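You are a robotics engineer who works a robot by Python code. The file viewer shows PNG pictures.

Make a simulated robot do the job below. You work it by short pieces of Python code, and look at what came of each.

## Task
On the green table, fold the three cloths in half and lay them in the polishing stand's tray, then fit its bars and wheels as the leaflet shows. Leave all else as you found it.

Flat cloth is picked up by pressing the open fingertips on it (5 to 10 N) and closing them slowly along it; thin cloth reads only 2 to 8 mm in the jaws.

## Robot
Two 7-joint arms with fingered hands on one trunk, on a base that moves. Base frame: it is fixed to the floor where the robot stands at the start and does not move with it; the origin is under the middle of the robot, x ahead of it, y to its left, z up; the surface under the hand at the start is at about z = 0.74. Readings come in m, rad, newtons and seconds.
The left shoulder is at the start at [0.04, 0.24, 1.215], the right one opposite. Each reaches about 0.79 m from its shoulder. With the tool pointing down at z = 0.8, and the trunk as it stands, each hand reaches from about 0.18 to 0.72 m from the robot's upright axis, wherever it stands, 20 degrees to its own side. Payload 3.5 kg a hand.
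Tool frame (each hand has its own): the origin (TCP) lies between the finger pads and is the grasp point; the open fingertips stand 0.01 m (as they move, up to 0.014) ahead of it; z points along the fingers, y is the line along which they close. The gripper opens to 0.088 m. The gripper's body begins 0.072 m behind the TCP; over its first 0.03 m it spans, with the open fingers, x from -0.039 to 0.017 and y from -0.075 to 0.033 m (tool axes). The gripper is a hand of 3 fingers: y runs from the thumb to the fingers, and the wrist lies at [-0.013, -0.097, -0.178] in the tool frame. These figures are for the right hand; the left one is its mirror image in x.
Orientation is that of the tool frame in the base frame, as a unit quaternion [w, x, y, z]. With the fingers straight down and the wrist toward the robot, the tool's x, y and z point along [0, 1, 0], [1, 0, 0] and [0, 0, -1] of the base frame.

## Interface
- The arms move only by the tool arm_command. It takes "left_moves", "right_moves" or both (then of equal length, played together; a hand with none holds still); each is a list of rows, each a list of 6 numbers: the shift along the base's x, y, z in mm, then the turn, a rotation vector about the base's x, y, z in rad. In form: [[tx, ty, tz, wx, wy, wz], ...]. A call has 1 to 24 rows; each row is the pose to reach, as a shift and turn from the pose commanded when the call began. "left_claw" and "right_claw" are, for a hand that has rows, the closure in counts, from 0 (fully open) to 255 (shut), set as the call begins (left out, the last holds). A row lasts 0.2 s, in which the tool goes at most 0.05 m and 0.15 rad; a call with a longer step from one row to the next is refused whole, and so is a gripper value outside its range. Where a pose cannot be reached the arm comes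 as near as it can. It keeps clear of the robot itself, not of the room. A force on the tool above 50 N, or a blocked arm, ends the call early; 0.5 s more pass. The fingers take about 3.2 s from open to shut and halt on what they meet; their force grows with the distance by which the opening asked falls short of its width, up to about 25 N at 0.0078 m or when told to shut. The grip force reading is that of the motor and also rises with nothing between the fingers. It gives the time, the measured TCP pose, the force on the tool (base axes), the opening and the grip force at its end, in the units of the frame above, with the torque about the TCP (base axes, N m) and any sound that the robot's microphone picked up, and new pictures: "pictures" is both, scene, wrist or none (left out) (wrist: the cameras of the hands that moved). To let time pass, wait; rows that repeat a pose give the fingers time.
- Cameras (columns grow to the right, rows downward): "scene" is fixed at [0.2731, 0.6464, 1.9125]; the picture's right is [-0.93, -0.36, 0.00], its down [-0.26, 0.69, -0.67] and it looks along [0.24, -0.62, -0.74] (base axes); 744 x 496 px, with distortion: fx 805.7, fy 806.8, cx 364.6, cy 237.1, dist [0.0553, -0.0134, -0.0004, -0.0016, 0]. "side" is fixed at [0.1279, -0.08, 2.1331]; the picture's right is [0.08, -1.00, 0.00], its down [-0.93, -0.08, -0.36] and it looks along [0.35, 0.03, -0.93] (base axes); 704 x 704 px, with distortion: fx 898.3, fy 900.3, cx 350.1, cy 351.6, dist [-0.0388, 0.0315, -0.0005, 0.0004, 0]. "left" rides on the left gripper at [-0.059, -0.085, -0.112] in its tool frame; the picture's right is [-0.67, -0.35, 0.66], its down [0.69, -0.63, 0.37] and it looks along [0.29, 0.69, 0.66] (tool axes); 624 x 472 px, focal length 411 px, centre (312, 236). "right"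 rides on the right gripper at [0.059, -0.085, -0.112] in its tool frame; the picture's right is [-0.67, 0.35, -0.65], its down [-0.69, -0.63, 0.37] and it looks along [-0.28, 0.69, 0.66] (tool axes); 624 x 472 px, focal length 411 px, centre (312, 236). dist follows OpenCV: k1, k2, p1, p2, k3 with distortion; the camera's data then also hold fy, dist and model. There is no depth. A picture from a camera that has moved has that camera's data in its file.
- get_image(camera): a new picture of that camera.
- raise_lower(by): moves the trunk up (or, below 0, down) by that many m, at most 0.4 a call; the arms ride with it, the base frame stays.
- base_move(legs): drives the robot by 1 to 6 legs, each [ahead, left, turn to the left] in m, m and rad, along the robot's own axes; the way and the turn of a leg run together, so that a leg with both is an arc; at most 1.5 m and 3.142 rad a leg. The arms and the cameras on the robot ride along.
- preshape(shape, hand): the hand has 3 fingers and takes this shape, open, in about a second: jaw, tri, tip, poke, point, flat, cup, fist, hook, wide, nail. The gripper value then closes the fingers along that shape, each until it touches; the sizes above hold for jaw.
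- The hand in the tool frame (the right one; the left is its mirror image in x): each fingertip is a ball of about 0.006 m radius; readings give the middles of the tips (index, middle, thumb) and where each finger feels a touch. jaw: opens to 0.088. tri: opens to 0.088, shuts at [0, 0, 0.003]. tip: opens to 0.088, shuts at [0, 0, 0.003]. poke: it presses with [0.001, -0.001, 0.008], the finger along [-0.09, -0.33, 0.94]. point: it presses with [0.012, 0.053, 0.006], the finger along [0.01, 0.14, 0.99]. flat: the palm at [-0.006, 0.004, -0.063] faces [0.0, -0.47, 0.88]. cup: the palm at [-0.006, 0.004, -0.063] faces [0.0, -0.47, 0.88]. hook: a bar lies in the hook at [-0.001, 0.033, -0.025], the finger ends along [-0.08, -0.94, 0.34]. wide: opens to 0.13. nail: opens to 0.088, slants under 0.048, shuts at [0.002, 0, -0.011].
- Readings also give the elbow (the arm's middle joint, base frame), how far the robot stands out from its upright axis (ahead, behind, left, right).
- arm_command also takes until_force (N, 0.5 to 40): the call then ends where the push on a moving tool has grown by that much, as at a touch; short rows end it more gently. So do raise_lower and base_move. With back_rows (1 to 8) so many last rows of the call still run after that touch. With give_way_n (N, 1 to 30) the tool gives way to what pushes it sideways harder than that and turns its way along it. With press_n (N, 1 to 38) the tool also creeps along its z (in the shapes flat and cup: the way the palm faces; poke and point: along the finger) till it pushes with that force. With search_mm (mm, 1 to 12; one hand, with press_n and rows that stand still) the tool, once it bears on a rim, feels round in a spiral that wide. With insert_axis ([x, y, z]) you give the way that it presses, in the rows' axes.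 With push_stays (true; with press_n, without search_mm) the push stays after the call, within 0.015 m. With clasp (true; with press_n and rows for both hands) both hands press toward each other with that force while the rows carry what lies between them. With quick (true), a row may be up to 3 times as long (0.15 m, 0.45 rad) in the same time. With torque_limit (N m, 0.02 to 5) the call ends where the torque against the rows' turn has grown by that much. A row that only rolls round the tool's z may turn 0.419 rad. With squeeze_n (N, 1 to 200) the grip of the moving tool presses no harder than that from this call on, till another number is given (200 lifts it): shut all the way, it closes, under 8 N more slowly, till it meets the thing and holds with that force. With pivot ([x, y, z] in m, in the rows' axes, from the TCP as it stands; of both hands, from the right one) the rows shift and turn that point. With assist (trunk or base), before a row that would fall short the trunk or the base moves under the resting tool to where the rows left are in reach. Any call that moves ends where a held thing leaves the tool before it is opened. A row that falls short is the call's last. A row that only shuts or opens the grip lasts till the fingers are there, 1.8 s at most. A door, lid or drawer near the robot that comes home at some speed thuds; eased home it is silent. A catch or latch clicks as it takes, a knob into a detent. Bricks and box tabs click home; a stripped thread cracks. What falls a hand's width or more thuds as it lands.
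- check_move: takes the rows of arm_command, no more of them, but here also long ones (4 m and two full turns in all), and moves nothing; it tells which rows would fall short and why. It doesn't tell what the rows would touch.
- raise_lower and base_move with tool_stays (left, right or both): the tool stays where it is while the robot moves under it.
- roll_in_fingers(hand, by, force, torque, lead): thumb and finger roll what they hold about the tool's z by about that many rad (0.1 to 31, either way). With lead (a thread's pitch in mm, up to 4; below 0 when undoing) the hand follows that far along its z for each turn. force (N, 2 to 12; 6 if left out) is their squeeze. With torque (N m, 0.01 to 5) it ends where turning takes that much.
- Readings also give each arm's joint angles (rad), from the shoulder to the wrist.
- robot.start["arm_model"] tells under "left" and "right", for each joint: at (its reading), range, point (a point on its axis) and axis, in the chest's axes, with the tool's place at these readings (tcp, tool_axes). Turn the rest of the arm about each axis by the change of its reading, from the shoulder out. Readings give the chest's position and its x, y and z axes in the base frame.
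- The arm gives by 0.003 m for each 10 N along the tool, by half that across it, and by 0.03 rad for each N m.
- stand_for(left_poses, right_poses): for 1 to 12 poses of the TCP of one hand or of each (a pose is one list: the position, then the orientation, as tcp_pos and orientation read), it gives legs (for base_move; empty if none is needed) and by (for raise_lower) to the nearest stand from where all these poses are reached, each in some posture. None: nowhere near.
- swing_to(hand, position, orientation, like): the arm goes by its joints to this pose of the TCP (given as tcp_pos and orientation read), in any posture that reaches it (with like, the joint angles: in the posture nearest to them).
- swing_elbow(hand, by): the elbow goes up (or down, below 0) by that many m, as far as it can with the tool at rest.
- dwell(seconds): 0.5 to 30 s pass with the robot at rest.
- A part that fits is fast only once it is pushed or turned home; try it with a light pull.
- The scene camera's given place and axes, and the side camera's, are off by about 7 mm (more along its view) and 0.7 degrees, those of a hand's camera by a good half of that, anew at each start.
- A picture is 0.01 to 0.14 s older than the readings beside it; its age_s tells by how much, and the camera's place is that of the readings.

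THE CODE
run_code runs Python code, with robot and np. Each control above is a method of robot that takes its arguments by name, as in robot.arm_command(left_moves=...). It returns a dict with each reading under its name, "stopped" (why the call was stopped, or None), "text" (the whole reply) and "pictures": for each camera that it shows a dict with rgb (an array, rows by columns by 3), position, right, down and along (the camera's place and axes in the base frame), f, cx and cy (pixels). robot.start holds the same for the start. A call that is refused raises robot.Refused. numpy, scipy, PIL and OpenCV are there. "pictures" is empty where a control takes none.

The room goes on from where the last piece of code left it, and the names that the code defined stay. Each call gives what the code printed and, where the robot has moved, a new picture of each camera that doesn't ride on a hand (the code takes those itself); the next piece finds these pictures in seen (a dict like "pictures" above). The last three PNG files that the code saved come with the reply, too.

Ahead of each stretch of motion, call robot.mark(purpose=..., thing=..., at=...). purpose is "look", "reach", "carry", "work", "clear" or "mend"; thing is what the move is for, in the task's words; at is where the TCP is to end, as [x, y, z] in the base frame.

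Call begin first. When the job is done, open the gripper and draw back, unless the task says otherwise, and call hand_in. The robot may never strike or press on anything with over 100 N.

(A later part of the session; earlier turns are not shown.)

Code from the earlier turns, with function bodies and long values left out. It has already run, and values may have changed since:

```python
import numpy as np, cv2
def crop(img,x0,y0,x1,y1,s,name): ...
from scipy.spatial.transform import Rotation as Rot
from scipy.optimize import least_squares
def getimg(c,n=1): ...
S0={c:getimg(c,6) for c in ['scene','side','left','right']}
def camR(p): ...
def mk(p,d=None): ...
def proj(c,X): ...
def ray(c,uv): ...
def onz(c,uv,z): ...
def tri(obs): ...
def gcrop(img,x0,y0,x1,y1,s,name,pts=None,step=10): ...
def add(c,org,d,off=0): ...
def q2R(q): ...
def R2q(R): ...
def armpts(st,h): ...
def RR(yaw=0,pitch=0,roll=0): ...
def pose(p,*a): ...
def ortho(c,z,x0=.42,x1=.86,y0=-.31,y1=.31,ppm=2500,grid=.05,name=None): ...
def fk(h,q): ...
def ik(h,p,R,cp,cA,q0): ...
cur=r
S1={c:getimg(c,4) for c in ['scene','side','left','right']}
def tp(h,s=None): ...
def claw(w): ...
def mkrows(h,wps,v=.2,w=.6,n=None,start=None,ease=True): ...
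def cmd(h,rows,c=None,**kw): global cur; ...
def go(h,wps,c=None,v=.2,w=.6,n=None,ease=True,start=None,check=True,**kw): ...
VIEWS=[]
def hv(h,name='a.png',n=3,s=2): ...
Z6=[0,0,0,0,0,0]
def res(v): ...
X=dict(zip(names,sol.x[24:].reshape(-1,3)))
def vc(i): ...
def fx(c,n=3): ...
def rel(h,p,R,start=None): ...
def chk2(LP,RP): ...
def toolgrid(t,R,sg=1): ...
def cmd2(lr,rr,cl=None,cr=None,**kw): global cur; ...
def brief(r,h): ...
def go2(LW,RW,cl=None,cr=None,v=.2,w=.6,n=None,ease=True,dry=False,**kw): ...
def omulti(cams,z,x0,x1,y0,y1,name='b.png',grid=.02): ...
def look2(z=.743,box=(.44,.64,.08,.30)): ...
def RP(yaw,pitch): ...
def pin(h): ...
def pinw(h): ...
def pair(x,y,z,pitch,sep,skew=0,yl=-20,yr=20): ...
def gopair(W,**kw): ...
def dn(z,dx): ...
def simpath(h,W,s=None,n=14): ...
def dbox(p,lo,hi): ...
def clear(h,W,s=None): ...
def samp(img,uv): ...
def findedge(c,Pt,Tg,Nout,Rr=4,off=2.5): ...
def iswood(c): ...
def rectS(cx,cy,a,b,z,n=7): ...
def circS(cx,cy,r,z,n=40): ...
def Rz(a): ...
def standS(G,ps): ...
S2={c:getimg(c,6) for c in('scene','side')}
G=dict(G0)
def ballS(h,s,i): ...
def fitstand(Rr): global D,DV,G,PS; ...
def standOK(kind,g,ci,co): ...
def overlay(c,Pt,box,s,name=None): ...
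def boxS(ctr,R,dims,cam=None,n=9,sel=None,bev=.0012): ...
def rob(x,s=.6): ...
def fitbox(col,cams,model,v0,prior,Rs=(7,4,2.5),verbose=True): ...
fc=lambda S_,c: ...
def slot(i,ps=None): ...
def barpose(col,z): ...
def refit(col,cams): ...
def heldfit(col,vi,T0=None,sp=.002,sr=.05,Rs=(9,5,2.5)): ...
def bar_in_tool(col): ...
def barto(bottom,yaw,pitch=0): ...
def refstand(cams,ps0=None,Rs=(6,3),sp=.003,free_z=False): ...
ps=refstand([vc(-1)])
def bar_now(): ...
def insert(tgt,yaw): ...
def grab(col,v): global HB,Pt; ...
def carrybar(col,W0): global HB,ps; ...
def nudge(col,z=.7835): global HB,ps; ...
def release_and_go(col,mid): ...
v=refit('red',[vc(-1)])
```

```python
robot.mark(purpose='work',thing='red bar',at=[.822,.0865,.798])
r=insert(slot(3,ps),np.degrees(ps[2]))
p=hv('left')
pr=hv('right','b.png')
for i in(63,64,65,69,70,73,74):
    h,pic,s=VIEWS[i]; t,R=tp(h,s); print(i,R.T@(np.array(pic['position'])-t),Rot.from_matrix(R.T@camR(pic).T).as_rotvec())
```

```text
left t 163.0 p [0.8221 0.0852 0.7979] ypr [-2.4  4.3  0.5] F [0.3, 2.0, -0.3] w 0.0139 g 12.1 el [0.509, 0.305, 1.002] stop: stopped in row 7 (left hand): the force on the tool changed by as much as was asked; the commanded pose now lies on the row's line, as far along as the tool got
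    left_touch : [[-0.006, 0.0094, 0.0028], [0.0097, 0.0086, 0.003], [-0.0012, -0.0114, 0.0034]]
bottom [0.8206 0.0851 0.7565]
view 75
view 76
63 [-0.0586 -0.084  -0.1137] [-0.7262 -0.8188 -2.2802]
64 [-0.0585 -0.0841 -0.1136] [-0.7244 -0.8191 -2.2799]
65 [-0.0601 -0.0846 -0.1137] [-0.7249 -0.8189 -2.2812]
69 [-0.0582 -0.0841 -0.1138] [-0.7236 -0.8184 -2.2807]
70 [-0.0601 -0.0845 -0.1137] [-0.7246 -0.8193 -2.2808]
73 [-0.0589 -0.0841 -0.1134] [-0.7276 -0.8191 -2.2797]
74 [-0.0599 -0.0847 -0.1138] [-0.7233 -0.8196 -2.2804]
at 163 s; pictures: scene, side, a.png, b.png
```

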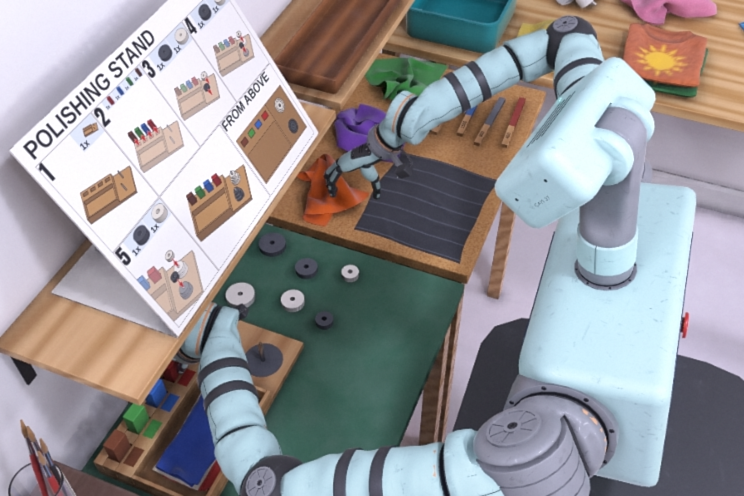

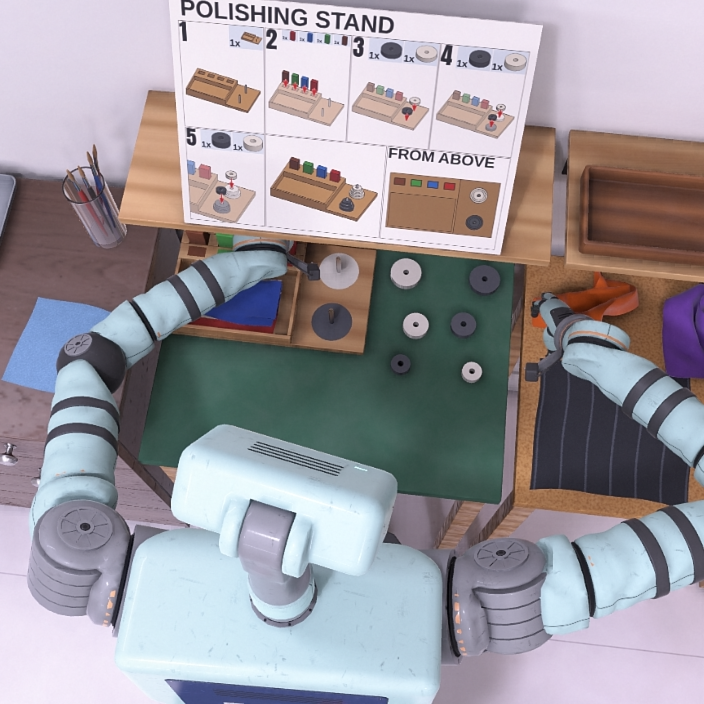

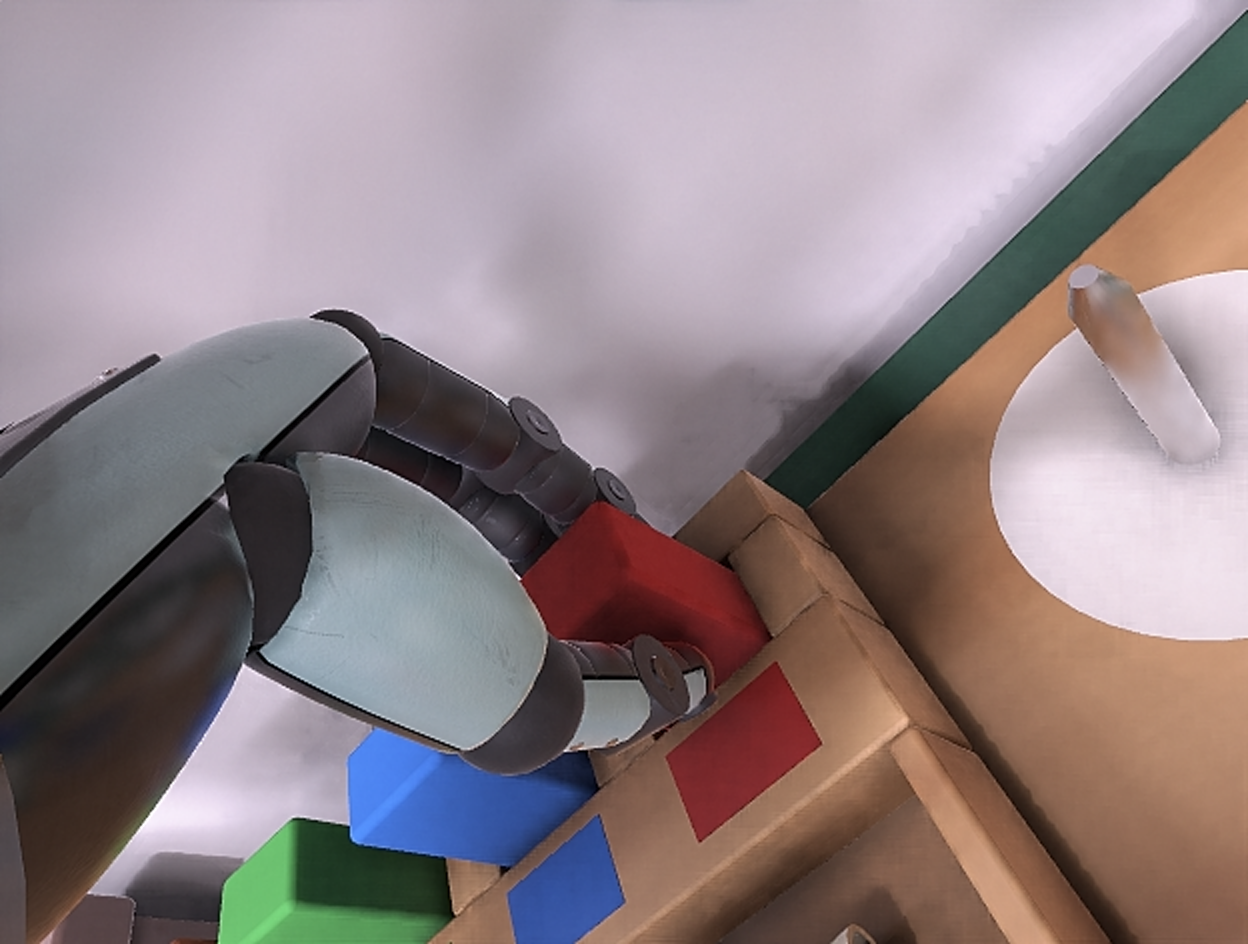

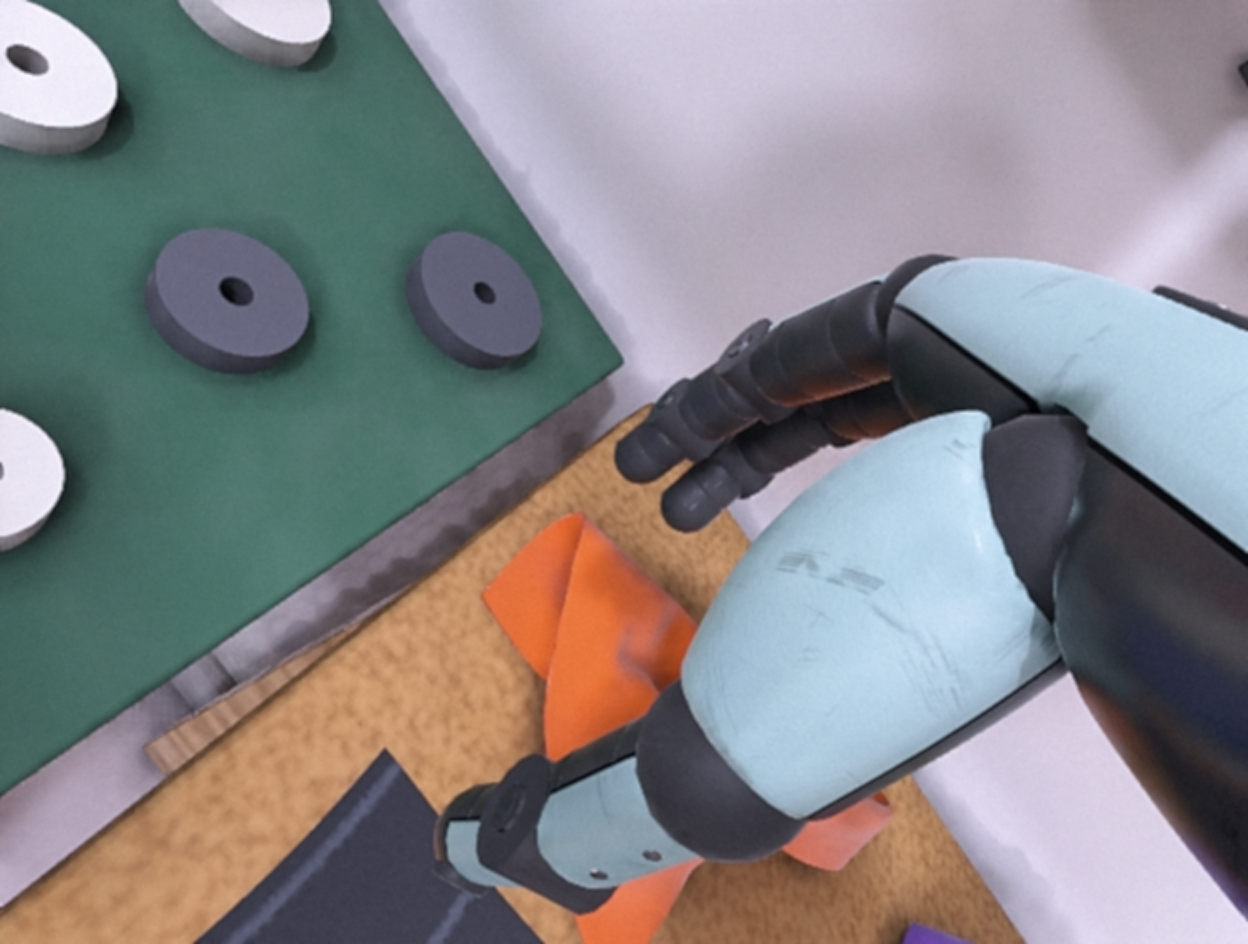

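```python
def isW(c): return (c.min(1)>120)&(c.max(1)-c.min(1)<45)
def isD(c): return (c[:,2]>=c[:,1]*1.04)&(c[:,2]>=c[:,0]*1.02)&(c[:,2]>45)&(c[:,2]<150)&(c[:,2]<c[:,0]*1.6)
def isG(c): return (c[:,1]>c[:,0]*1.15)&(c[:,1]>c[:,2]*1.0)
def wheelS(ctr,R,ro,rh,th,n=48):
    a=np.arange(n)/n*2*np.pi; N=np.c_[np.cos(a),np.sin(a),0*a]; T=np.c_[-N[:,1],N[:,0],0*a]
    P_=np.vstack([ro*N,rh*N[::2],ro*N-[0,0,th]]); return P_@R.T+ctr,np.vstack([T,T[::2],T])@R.T,np.vstack([N,-N[::2],N])@R.T,np.r_[[0]*n,[1]*(n//2),[2]*n]
def fitwheel(k,cams,model,v0,prior,Rs=(6,3,2),bg=isG,verbose=True):
    v=np.array(v0,float); test=isW if k[0]=='W' else isD
    for Rr in Rs:
        M=[]
        for c in cams:
            fixed=c['K'][0,0]>600; Pt,T,N,kind=wheelS(*model(v)); q,n,g,ci,co,ok=findedge(c,Pt,T,N,min(Rr,2) if fixed else Rr,1.5 if fixed else 2.5)
            front=((c['t']-Pt)*N).sum(1)/np.linalg.norm(c['t']-Pt,axis=1); dist=np.linalg.norm(ci-co,axis=1)
            o0=(kind==0)&test(ci)&np.where(front<0,bg(co),(co.sum(1)<ci.sum(1)*.9)&~isG(co))&(np.abs(front)>.1)
            o1=(kind==1)&test(ci)&(co.sum(1)<ci.sum(1)*.9)
            o2=(kind==2)&(front>.15)&bg(co)&~bg(ci)&(not fixed)
            ok&=(o0|o1|o2)&(g>7); M.append((ok,q[ok],n[ok],kind[ok]))
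        def res(v):
            Pt=wheelS(*model(v))[0]; return np.concatenate([rob(((proj(c,Pt[ok])-q)*n).sum(1)) for c,(ok,q,n,_) in zip(cams,M)]+[prior(v)])
        sol=least_squares(res,v,x_scale=.001); v=sol.x
    if verbose: print(k,[np.bincount(m[3],minlength=3).tolist() for m in M],'cost',round(sol.cost,1),v)
    return v,M
WH={}
for k,r0 in dict(DL=.026,WL=.026,DM=.021,WM=.021,DS=.016,WS=.016).items():
    v0=np.r_[X[k][:2]+[.0005,.001],.7545,r0,.0048,.014]
    cams=[fc(S0,'right'),fc(S1,'right'),fc(S0,'left'),vc(76),vc(72),vc(49),vc(51),fc(S2,'side'),fc(S2,'scene')]
    WH[k],_=fitwheel(k,cams,lambda v:(v[:3],np.eye(3),v[3],v[4],v[5]),v0,lambda v:(v-v0)/np.array([.005,.005,.002,.002,.001,.002]))
def peg(k,ps): return np.array([ps[0],ps[1],0])+Rz(ps[2])@([G['wx'],G['wy'],G['zp']] if k=='W' else [G['dx'],G['dy'],G['zp']])
print(peg('W',ps),peg('D',ps))
pt=tri([(vc(75),(1084/2,277/2)),(vc(74),(220+1066/3,100+294/3)),(vc(59),(722/2,43/2))]); print('white peg tip',pt,proj(vc(75),pt),proj(vc(59),pt))
Pp=np.vstack([circS(pt[0],pt[1],.002,pt[2],16)[0],circS(pt[0],pt[1],.004,pt[2]-.005,16)[0],circS(*peg('W',ps)[:2],.004,G['zp'],16)[0]])
_=overlay(vc(75),Pp,(500,110,624,250),7,'a.png')
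```

```text
DL [[40, 24, 21], [42, 24, 20], [0, 0, 0], [42, 24, 19], [31, 24, 13], [25, 24, 20], [26, 24, 20], [39, 24, 0], [37, 24, 0]] cost 29.3 [ 0.8022 -0.2513  0.7526  0.0261  0.0045  0.012 ]
WL [[22, 13, 18], [0, 0, 9], [21, 19, 19], [13, 0, 14], [0, 0, 0], [0, 0, 0], [3, 0, 0], [36, 24, 0], [14, 0, 0]] cost 14.2 [ 0.8042 -0.1178  0.753   0.0261  0.0043  0.0119]
DM [[40, 24, 20], [41, 24, 19], [0, 0, 0], [41, 24, 18], [10, 2, 6], [40, 24, 21], [40, 24, 21], [23, 24, 0], [3, 1, 0]] cost 28.0 [ 0.7162 -0.218   0.7526  0.0211  0.0047  0.0119]
WM [[35, 24, 7], [30, 24, 7], [26, 24, 20], [21, 19, 9], [3, 0, 0], [0, 0, 4], [0, 0, 0], [1, 0, 0], [16, 5, 0]] cost 24.0 [ 0.7089 -0.1392  0.7533  0.0212  0.0046  0.0118]
DS [[42, 24, 20], [0, 0, 0], [41, 24, 20], [0, 0, 0], [8, 0, 0], [9, 0, 7], [0, 0, 0], [19, 1, 0], [37, 24, 0]] cost 17.5 [ 0.6379 -0.1176  0.7537  0.016   0.0045  0.0118]
WS [[40, 24, 20], [40, 24, 18], [0, 0, 0], [14, 0, 2], [25, 13, 8], [29, 24, 14], [41, 24, 20], [4, 1, 0], [39, 24, 0]] cost 36.1 [ 0.6337 -0.2343  0.753   0.0162  0.0047  0.0118]
[ 0.7963 -0.0041  0.7572] [0.7023 0.0003 0.7572]
white peg tip [ 0.7982 -0.0046  0.8061] [542.364  138.4936] [361.0219  21.4261]
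at 163 s; pictures: a.png
```

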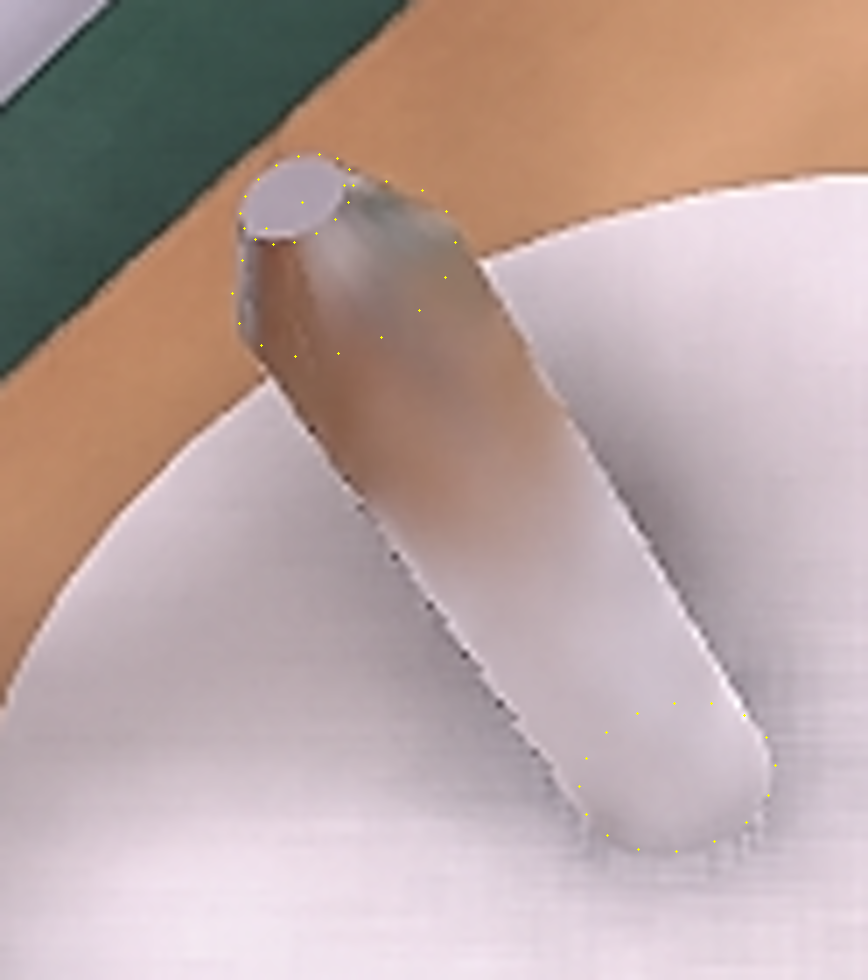

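```python
t,R=tp('left')
robot.mark(purpose='clear',thing='red bar',at=[.60,.20,.86])
cmd('left',[Z6],c=claw(.037))
def wheelpose(k,z,yaw):
    R=RR(yaw); return np.array([WH[k][0],WH[k][1],z])-R@[-.0015,0,0],R
LW=[(t+[-.0015,0,.016],RR(-3,8)),(t+[-.003,0,.033],RR(-3,13)),(t+[-.06,.002,.041],RR(-6,15)),((.68,.14,.85),RR(-10,12)),((.60,.20,.86),RR(-12,5))]
RW=[((.72,-.295,.832),RR(9,0)),((.785,-.257,.80),RR(6,0)),wheelpose('DL',.775,5)]
clear('left',LW);clear('right',RW)
robot.mark(purpose='reach',thing='large dark wheel',at=[.802,-.251,.7515])
r=go2(LW,RW,v=.13,w=.4)
p=hv('right'); print(r['right_fingertips'])
def rewheel(k,vi=-1):
    v0=WH[k].copy(); v0[2]=.753
    v,M=fitwheel(k,[vc(vi)],lambda v:(v[:3],np.eye(3),v[3],v[4],v[5]),v0,lambda v:(v-v0)/np.array([.005,.005,.0004,.0002,.0002,.0002]),Rs=(9,4,2)); return v
v=rewheel('DL')
```

```text
left t 164.4 p [0.8225 0.0861 0.7975] ypr [-2.4  4.3  0.5] F [0.5, 2.5, -1.0] w 0.0345 g 0.1 el [0.508, 0.305, 1.002] stop: None
    left_mean force : [0.4, 2.11, -0.54]
left dresser 0.163 shelf 0.08 min elbow z 0.988 last elbow [0.3793 0.4982 1.0551] err 0.0 q [ 0.82  1.27 -0.92  2.39  0.94 -1.4   1.6 ]
right dresser 0.585 shelf 0.071 min elbow z 1.027 last elbow [ 0.4682 -0.4129  1.027 ] err 0.0 q [ 1.1   0.91 -1.1   1.34  1.1  -0.95  1.02]
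left t 168.3 p [0.5995 0.2006 0.8605] ypr [-12.1   4.9   0. ] F [1.5, 1.1, -1.3] w 0.0348 g 0.1 el [0.376, 0.499, 1.056] stop: None
right t 168.3 p [ 0.802  -0.2488  0.775 ] ypr [ 5.2 -0.1 -0.1] F [-1.5, 1.1, -0.1] w 0.0658 g 0.2 el [0.465, -0.414, 1.026] stop: None
view 77
[[0.0051, 0.0383, 0.003], [-0.01, 0.0389, 0.0032], [-0.0002, -0.0392, 0.0028]]
DL [[24, 20, 13]] cost 2.5 [ 0.8014 -0.2519  0.753   0.026   0.0048  0.012 ]
at 168 s; pictures: scene, side, a.png
```

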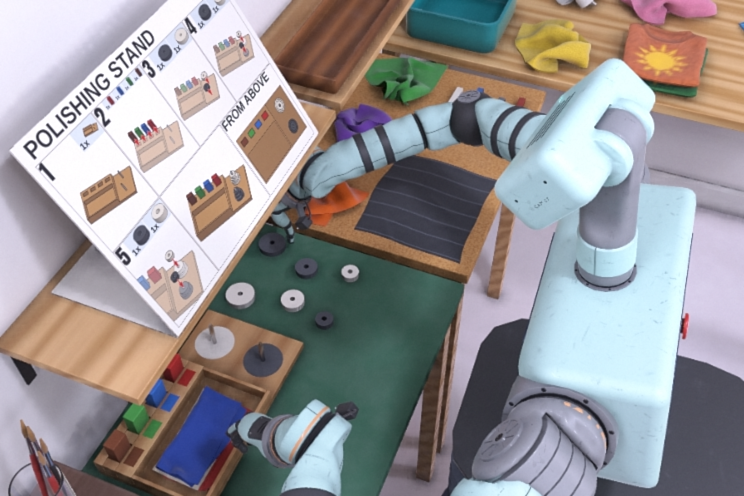

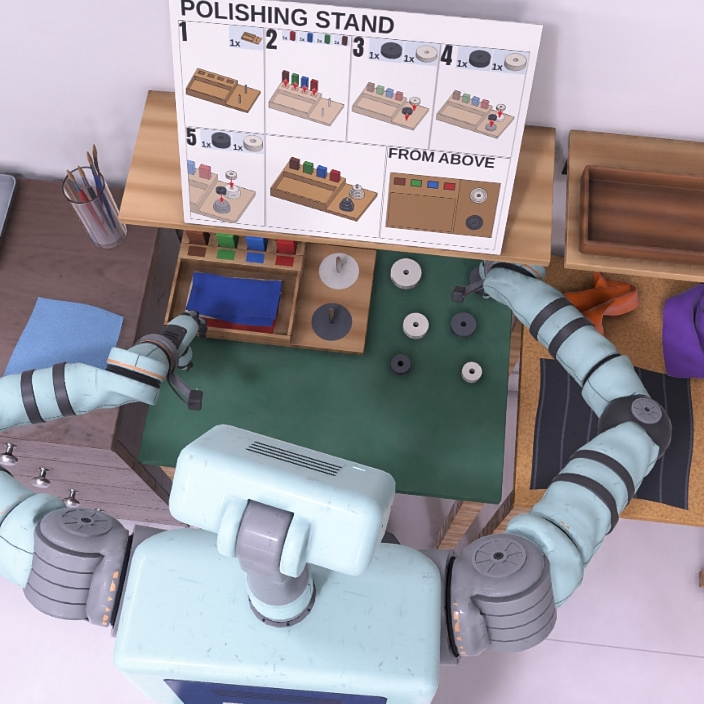

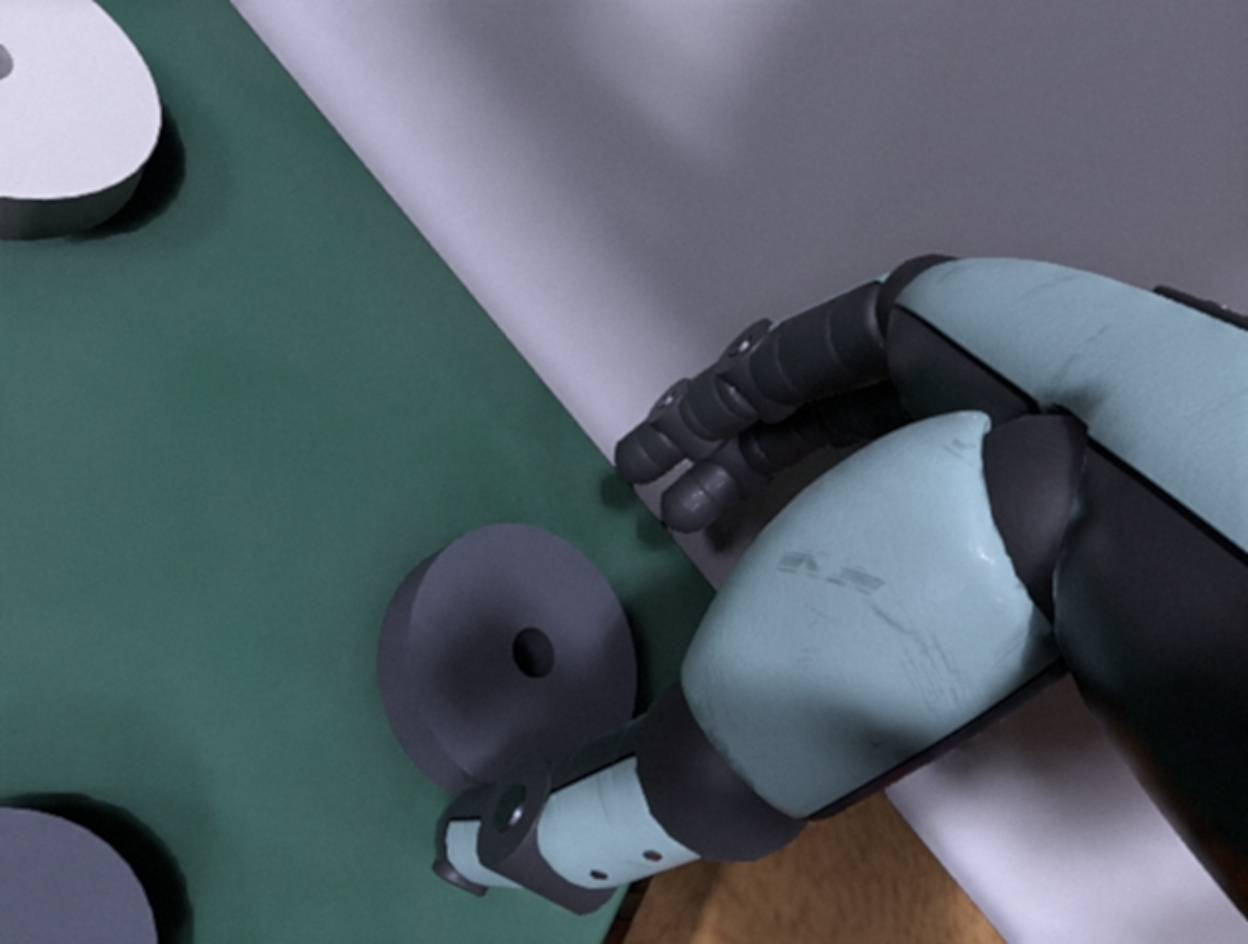

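```python
def heldwheel(k,vi,Rs=(7,4,2)):
    global HW
    h,pic,s=VIEWS[vi]; t,R=tp(h,s); c=vc(vi); c0,R0=HW; w=WH[k]
    model=lambda v:(t+R@(c0+v[:3]),R@Rot.from_rotvec([v[3],v[4],0]).as_matrix()@R0,w[3],w[4],w[5])
    test=isW if k[0]=='W' else isD
    v=np.zeros(5)
    for Rr in Rs:
        Pt,T,N,kind=wheelS(*model(v)); q,n,g,ci,co,ok=findedge(c,Pt,T,N,Rr,2.5); front=((c['t']-Pt)*N).sum(1)/np.linalg.norm(c['t']-Pt,axis=1)
        ok&=(g>6)&((kind!=2)|(front>.15))&((kind!=0)|(np.abs(front)>.08))&~HM[np.clip(q[:,1].astype(int),0,471),np.clip(q[:,0].astype(int),0,623)]
        sol=least_squares(lambda v:np.r_[rob(((proj(c,wheelS(*model(v))[0][ok])-q[ok])*n[ok]).sum(1)),v/[.002,.002,.0012,.04,.04]],v,x_scale=.001); v=sol.x
    ctr,Rw=model(v)[:2]; HW=(c0+v[:3],Rot.from_rotvec([v[3],v[4],0]).as_matrix()@R0)
    print(' held',np.bincount(kind[ok],minlength=3),'cost',round(sol.cost,1),v,'top',ctr,'tilt deg',np.degrees(Rw[:2,2]).round(2))
    Pt=wheelS(*model(v))[0]; return Pt[ok]
def handmask(s):
    # thumb and fingers as capsules, projected into the right camera
    t,R=tp('right',s); c=vc(-1); f=np.array(s['right_fingertips']); m=np.zeros((472,624),np.uint8)
    for a,b,r0,r1 in[(f[2],np.array([.003,-.03,-.06]),.0085,.017),(f[0],f[0]+[.004,.016,-.02],.007,.008),(f[1],f[1]+[-.003,.016,-.02],.007,.008)]:
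        for u in np.linspace(0,1,25):
            p=t+R@(a+(b-a)*u); uv=proj(c,p); cv2.circle(m,(int(uv[0]),int(uv[1])),int((r0+(r1-r0)*u)*411/((p-c['t'])@c['R'][2]))+2,1,-1)
    return m>0
def grabwheel(k,v,yaw):
    global HW,HM
    WH[k][:2]=v[:2]
    go('right',[wheelpose(k,.7515,yaw)],v=.06)
    r=cmd('right',[Z6],c=255,squeeze_n=10); print(r['right_fingertips'])
    hv('right',None); t,R=tp('right'); HW=(R.T@(np.array([v[0],v[1],.753])-t),R.T); HM=handmask(r)
    Pt=heldwheel(k,-1); overlay(vc(-1),Pt,(190,190,400,430),4,'a.png')
grabwheel('DL',v,5)
```

```text
right t 169.2 p [ 0.8012 -0.2503  0.7512] ypr [4.7 0.2 0.1] F [0.5, 0.3, 0.2] w 0.0658 g 0.0 el [0.463, -0.409, 1.013] stop: None
right t 170.7 p [ 0.8014 -0.2501  0.7514] ypr [4.7 0.3 0.1] F [0.5, 0.0, 0.2] w 0.0441 g 9.9 el [0.463, -0.409, 1.013] stop: None
    right_mean force : [0.61, 0.07, 0.15]
    right_touch : [[0.0044, 0.0251, 0.0027], [-0.0085, 0.0244, 0.004], [-0.0006, -0.0257, 0.0019]]
[[0.0051, 0.0274, 0.0035], [-0.0093, 0.0282, 0.003], [-0.0003, -0.0288, 0.002]]
view 78
 held [13 13 10] cost 3.6 [-0.0005  0.0006  0.0011 -0.0033  0.0075] top [ 0.802  -0.2523  0.7519] tilt deg [-0.15 -0.45]
at 171 s; pictures: scene, side, a.png
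```

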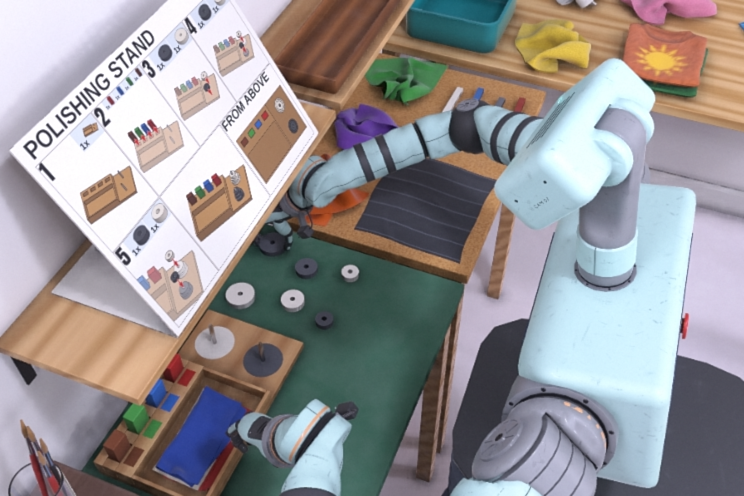

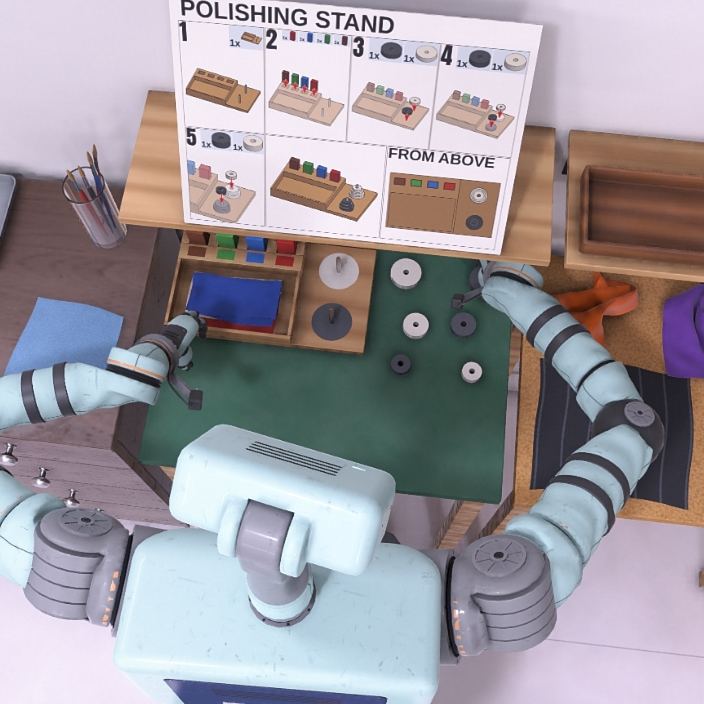

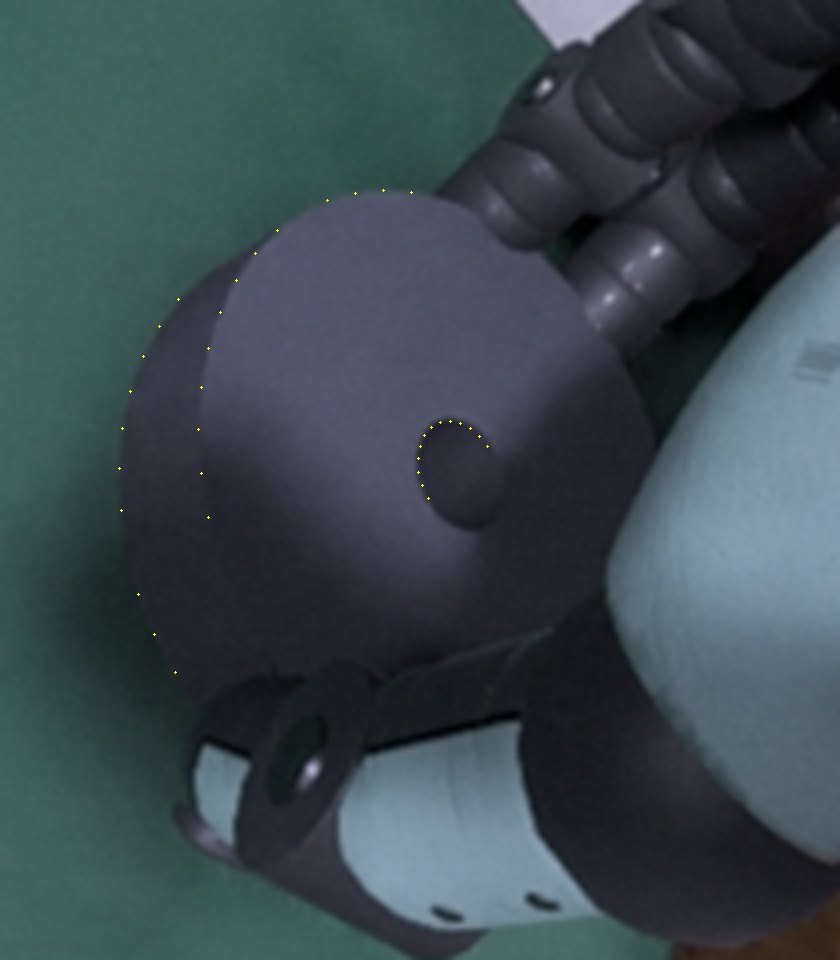

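```python
def wheelto(top,yaw):
    R0=RR(yaw); nz=R0@HW[1][:,2]; ax=np.cross(nz,[0,0,1.]); Rt=Rot.from_rotvec(ax).as_matrix()@R0
    return np.array(top)-Rt@HW[0],Rt
def wheel_now():
    t,R=tp('right'); return t+R@HW[0],R@HW[1][:,2]
def carrywheel(k,W0,yaw):
    global ps,HM
    pg=peg(k[0],ps); W=W0+[wheelto([pg[0],pg[1],.8245],yaw)]
    clear('right',W)
    robot.mark(purpose='carry',thing=NAME[k],at=[float(x) for x in wheelto([pg[0],pg[1],G['zp']+.012*(1+'LMS'.index(k[1]))],yaw)[0]])
    go('right',W,v=.13)
    return lookwheel(k)
def lookwheel(k):
    global ps,HM
    hv('right',None); HM=handmask(cur); Pt=heldwheel(k,-1); ps=refstand([vc(-1)],ps); pg=peg(k[0],ps); e=wheel_now()[0]-pg; print('peg',pg,'err',e[:2]*1000)
    overlay(vc(-1),np.vstack([Pt,standS(G,ps)[0],circS(pg[0],pg[1],.004,G['zp'],16)[0],circS(pg[0],pg[1],.004,.785,16)[0]]),(20,60,420,460),3,'a.png'); return e
NAME={a+b:n+' '+c+' wheel' for a,c in(('D','dark'),('W','white')) for b,n in(('L','large'),('M','middle'),('S','small'))}
e=carrywheel('DL',[wheelto((.80,-.25,.772),5),wheelto((.765,-.19,.80),7),wheelto((.716,-.07,.826),10)],10)
```

```text
right dresser 0.371 shelf 0.08 min elbow z 1.009 last elbow [ 0.5153 -0.2981  1.0092] err 0.0 q [ 1.24  0.52 -1.16  1.67  1.04 -1.6   1.7 ]
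right t 174.2 p [0.7015 0.0025 0.8238] ypr [10.3  0.1 -0.7] F [0.1, -0.9, -1.4] w 0.0441 g 9.9 el [0.515, -0.299, 1.012] stop: None
    right_touch : [[0.0042, 0.0242, 0.0029], [-0.009, 0.0237, 0.0026], [-0.0011, -0.025, 0.0026]]
view 79
 held [10 12 11] cost 3.7 [-0.0003 -0.0001  0.0002  0.007  -0.006 ] top [0.7023 0.0001 0.8242] tilt deg [0.3  0.79]
stand [99] 3.2 [0.8244 0.1612] -2.53
peg [0.7025 0.0007 0.7572] err [-0.1913 -0.6305]
at 174 s; pictures: scene, side, a.png
```

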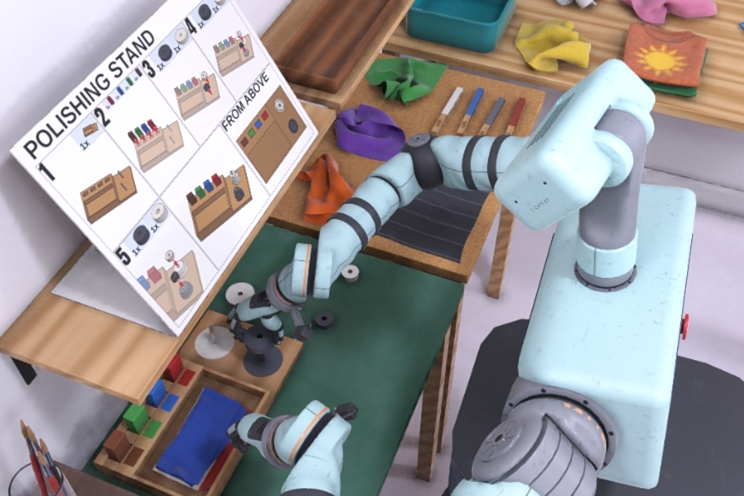

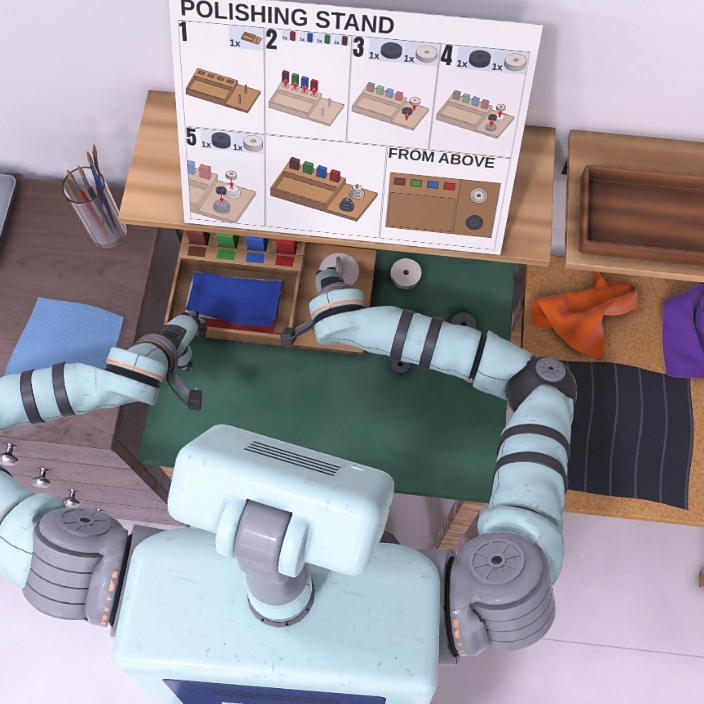

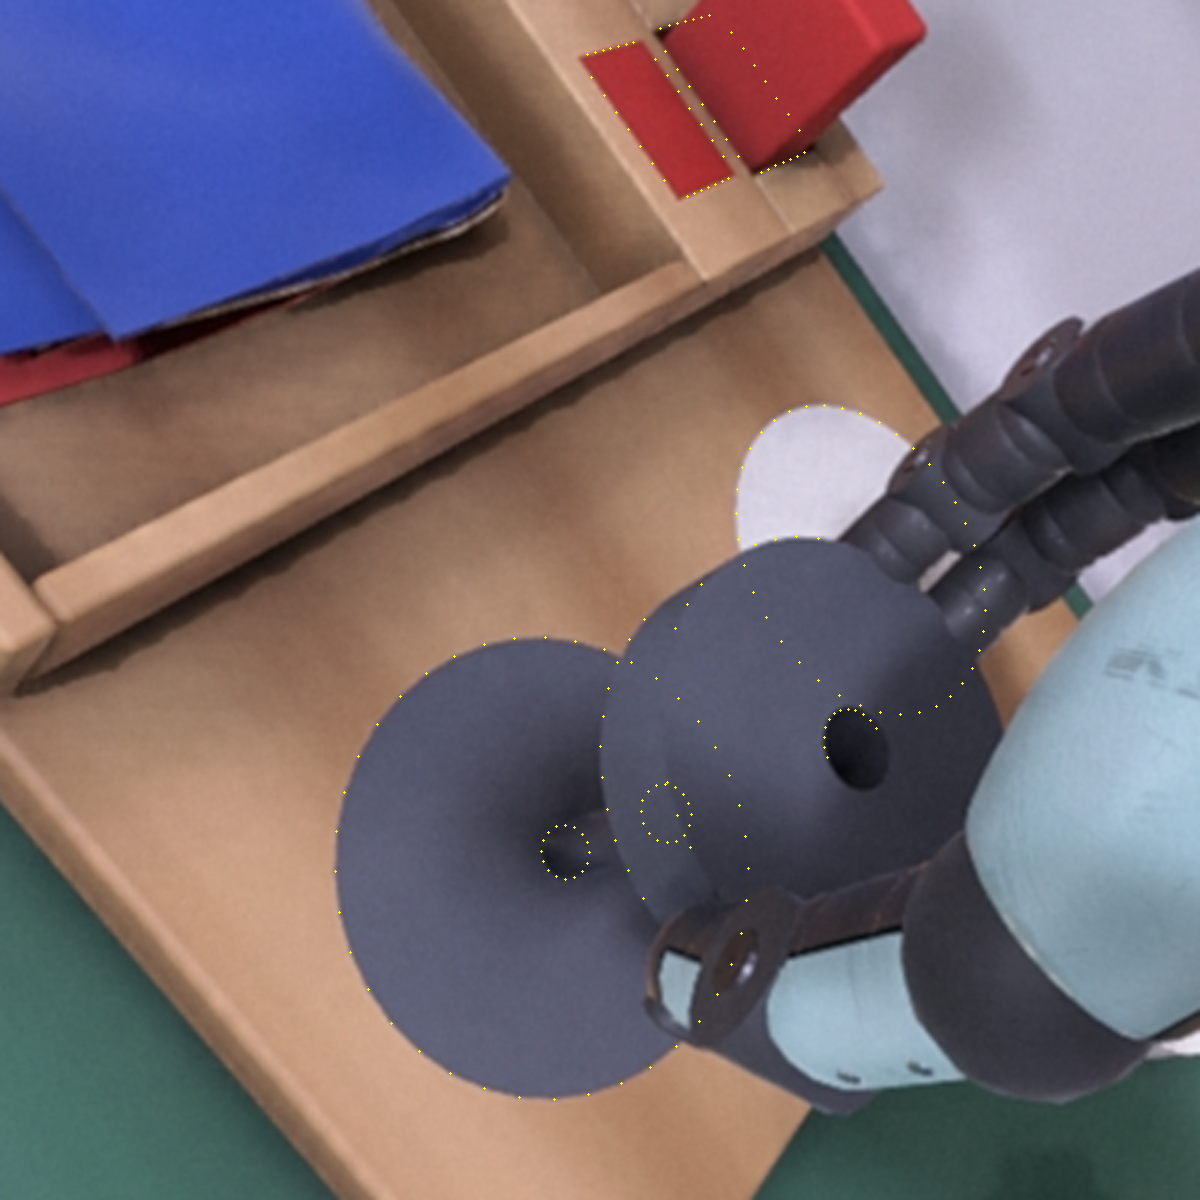

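```python
def thread(k,yaw):
    pg=peg(k[0],ps); zt=G['zp']+.012*(1+'LMS'.index(k[1]))-.0025
    robot.mark(purpose='work',thing=NAME[k],at=[float(x) for x in wheelto([pg[0],pg[1],zt+.002],yaw)[0]])
    a=np.array(rel('right',*wheelto([pg[0],pg[1],.8215],yaw))); e=np.array(rel('right',*wheelto([pg[0],pg[1],zt],yaw)))
    n=int(np.ceil((.8215-zt)/.005)); r=cmd('right',[a]+[a+(e-a)*i/n for i in range(1,n+1)],until_force=6)
    print('wheel top',wheel_now()[0],'expected',zt+.0025); hv('right',s=1); return wheel_now()[0][2]-zt-.0025
dz=thread('DL',10)
```

```text
right t 177.0 p [0.7018 0.0033 0.7673] ypr [9.8 0.3 0.2] F [0.8, -0.9, 1.7] w 0.0435 g 10.2 el [0.504, -0.294, 0.987] stop: None
    right_touch : [[0.004, 0.0235, 0.0033], [-0.0084, 0.0238, 0.0027], [-0.0012, -0.0245, 0.0025]]
wheel top [0.7026 0.0009 0.7677] expected 0.769166714944029
view 80
at 177 s; pictures: scene, side, a.png
```

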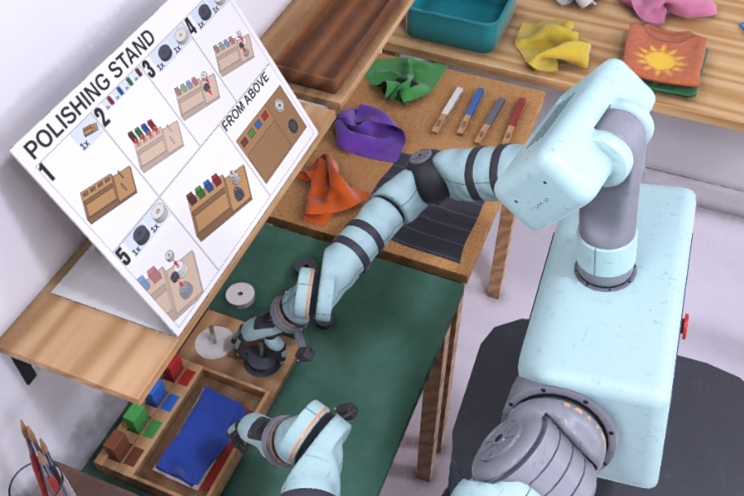

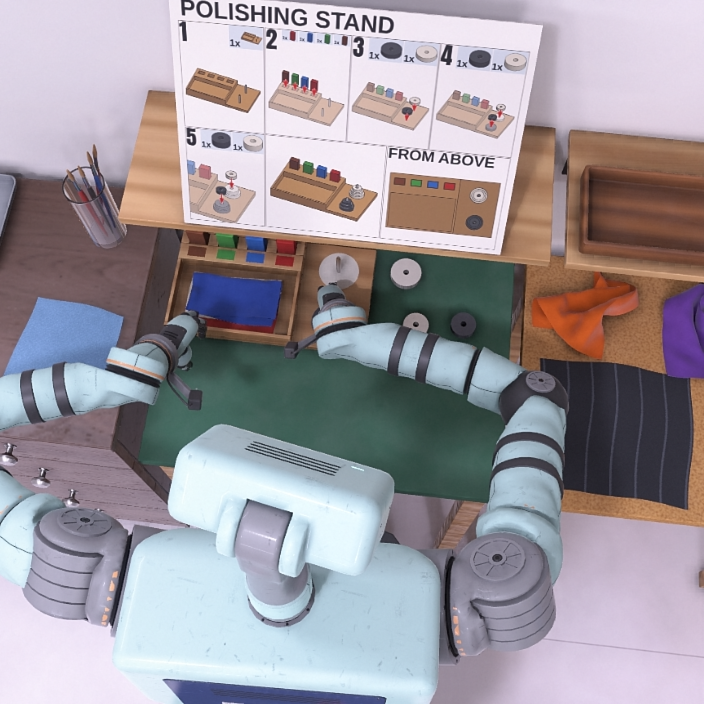

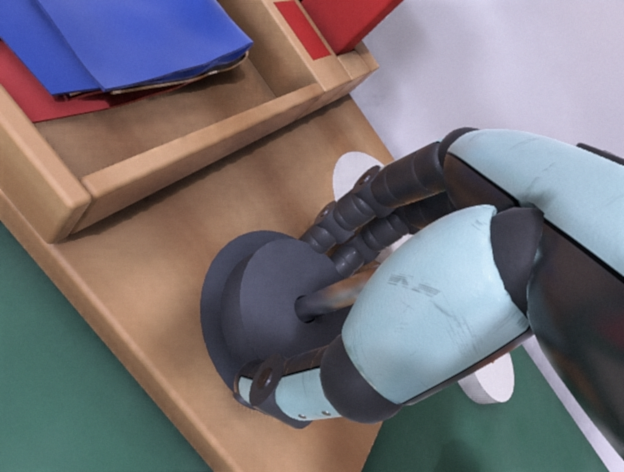

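```python
OPEN={'L':.066,'M':.056,'S':.046}
def nextwheel(kprev,k,mid,yaw):
    t,R=tp('right')
    robot.mark(purpose='clear',thing=NAME[kprev],at=[float(t[0]),float(t[1])-.04,float(t[2])+.03])
    cmd('right',[Z6],c=claw(OPEN[kprev[1]]))
    side=-R[:,0]*[1,1,0]
    W=[(t+[0,0,.018],R),(t+side*.035+[0,0,.029],R)]+mid+[wheelpose(k,.775,yaw)]
    clear('right',W)
    robot.mark(purpose='reach',thing=NAME[k],at=[float(x) for x in wheelpose(k,.7515,yaw)[0]])
    go('right',W,v=.13,c=claw(OPEN[k[1]]))
    hv('right',s=1); return rewheel(k)
v=nextwheel('DL','WL',[((.745,-.085,.797),RR(10)),((.795,-.113,.788),RR(10))],10)
```

```text
right t 178.8 p [0.7016 0.0019 0.7664] ypr [9.8 0.4 0.3] F [0.2, 1.2, -0.7] w 0.0673 g 0.1 el [0.503, -0.295, 0.986] stop: None
    right_mean force : [0.73, 0.02, 0.22]
right dresser 0.352 shelf 0.088 min elbow z 0.99 last elbow [ 0.5058 -0.3365  1.0166] err 0.0001 q [ 1.21  0.65 -1.17  1.27  1.03 -1.06  1.17]
right t 181.3 p [ 0.8043 -0.1167  0.7748] ypr [ 9.9  0.1 -0.2] F [-1.2, -0.2, 0.8] w 0.0673 g 0.0 el [0.504, -0.34, 1.016] stop: None
view 81
WL [[31, 24, 14]] cost 3.6 [ 0.8043 -0.118   0.7531  0.0261  0.0047  0.0119]
at 181 s; pictures: scene, side, a.png
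```

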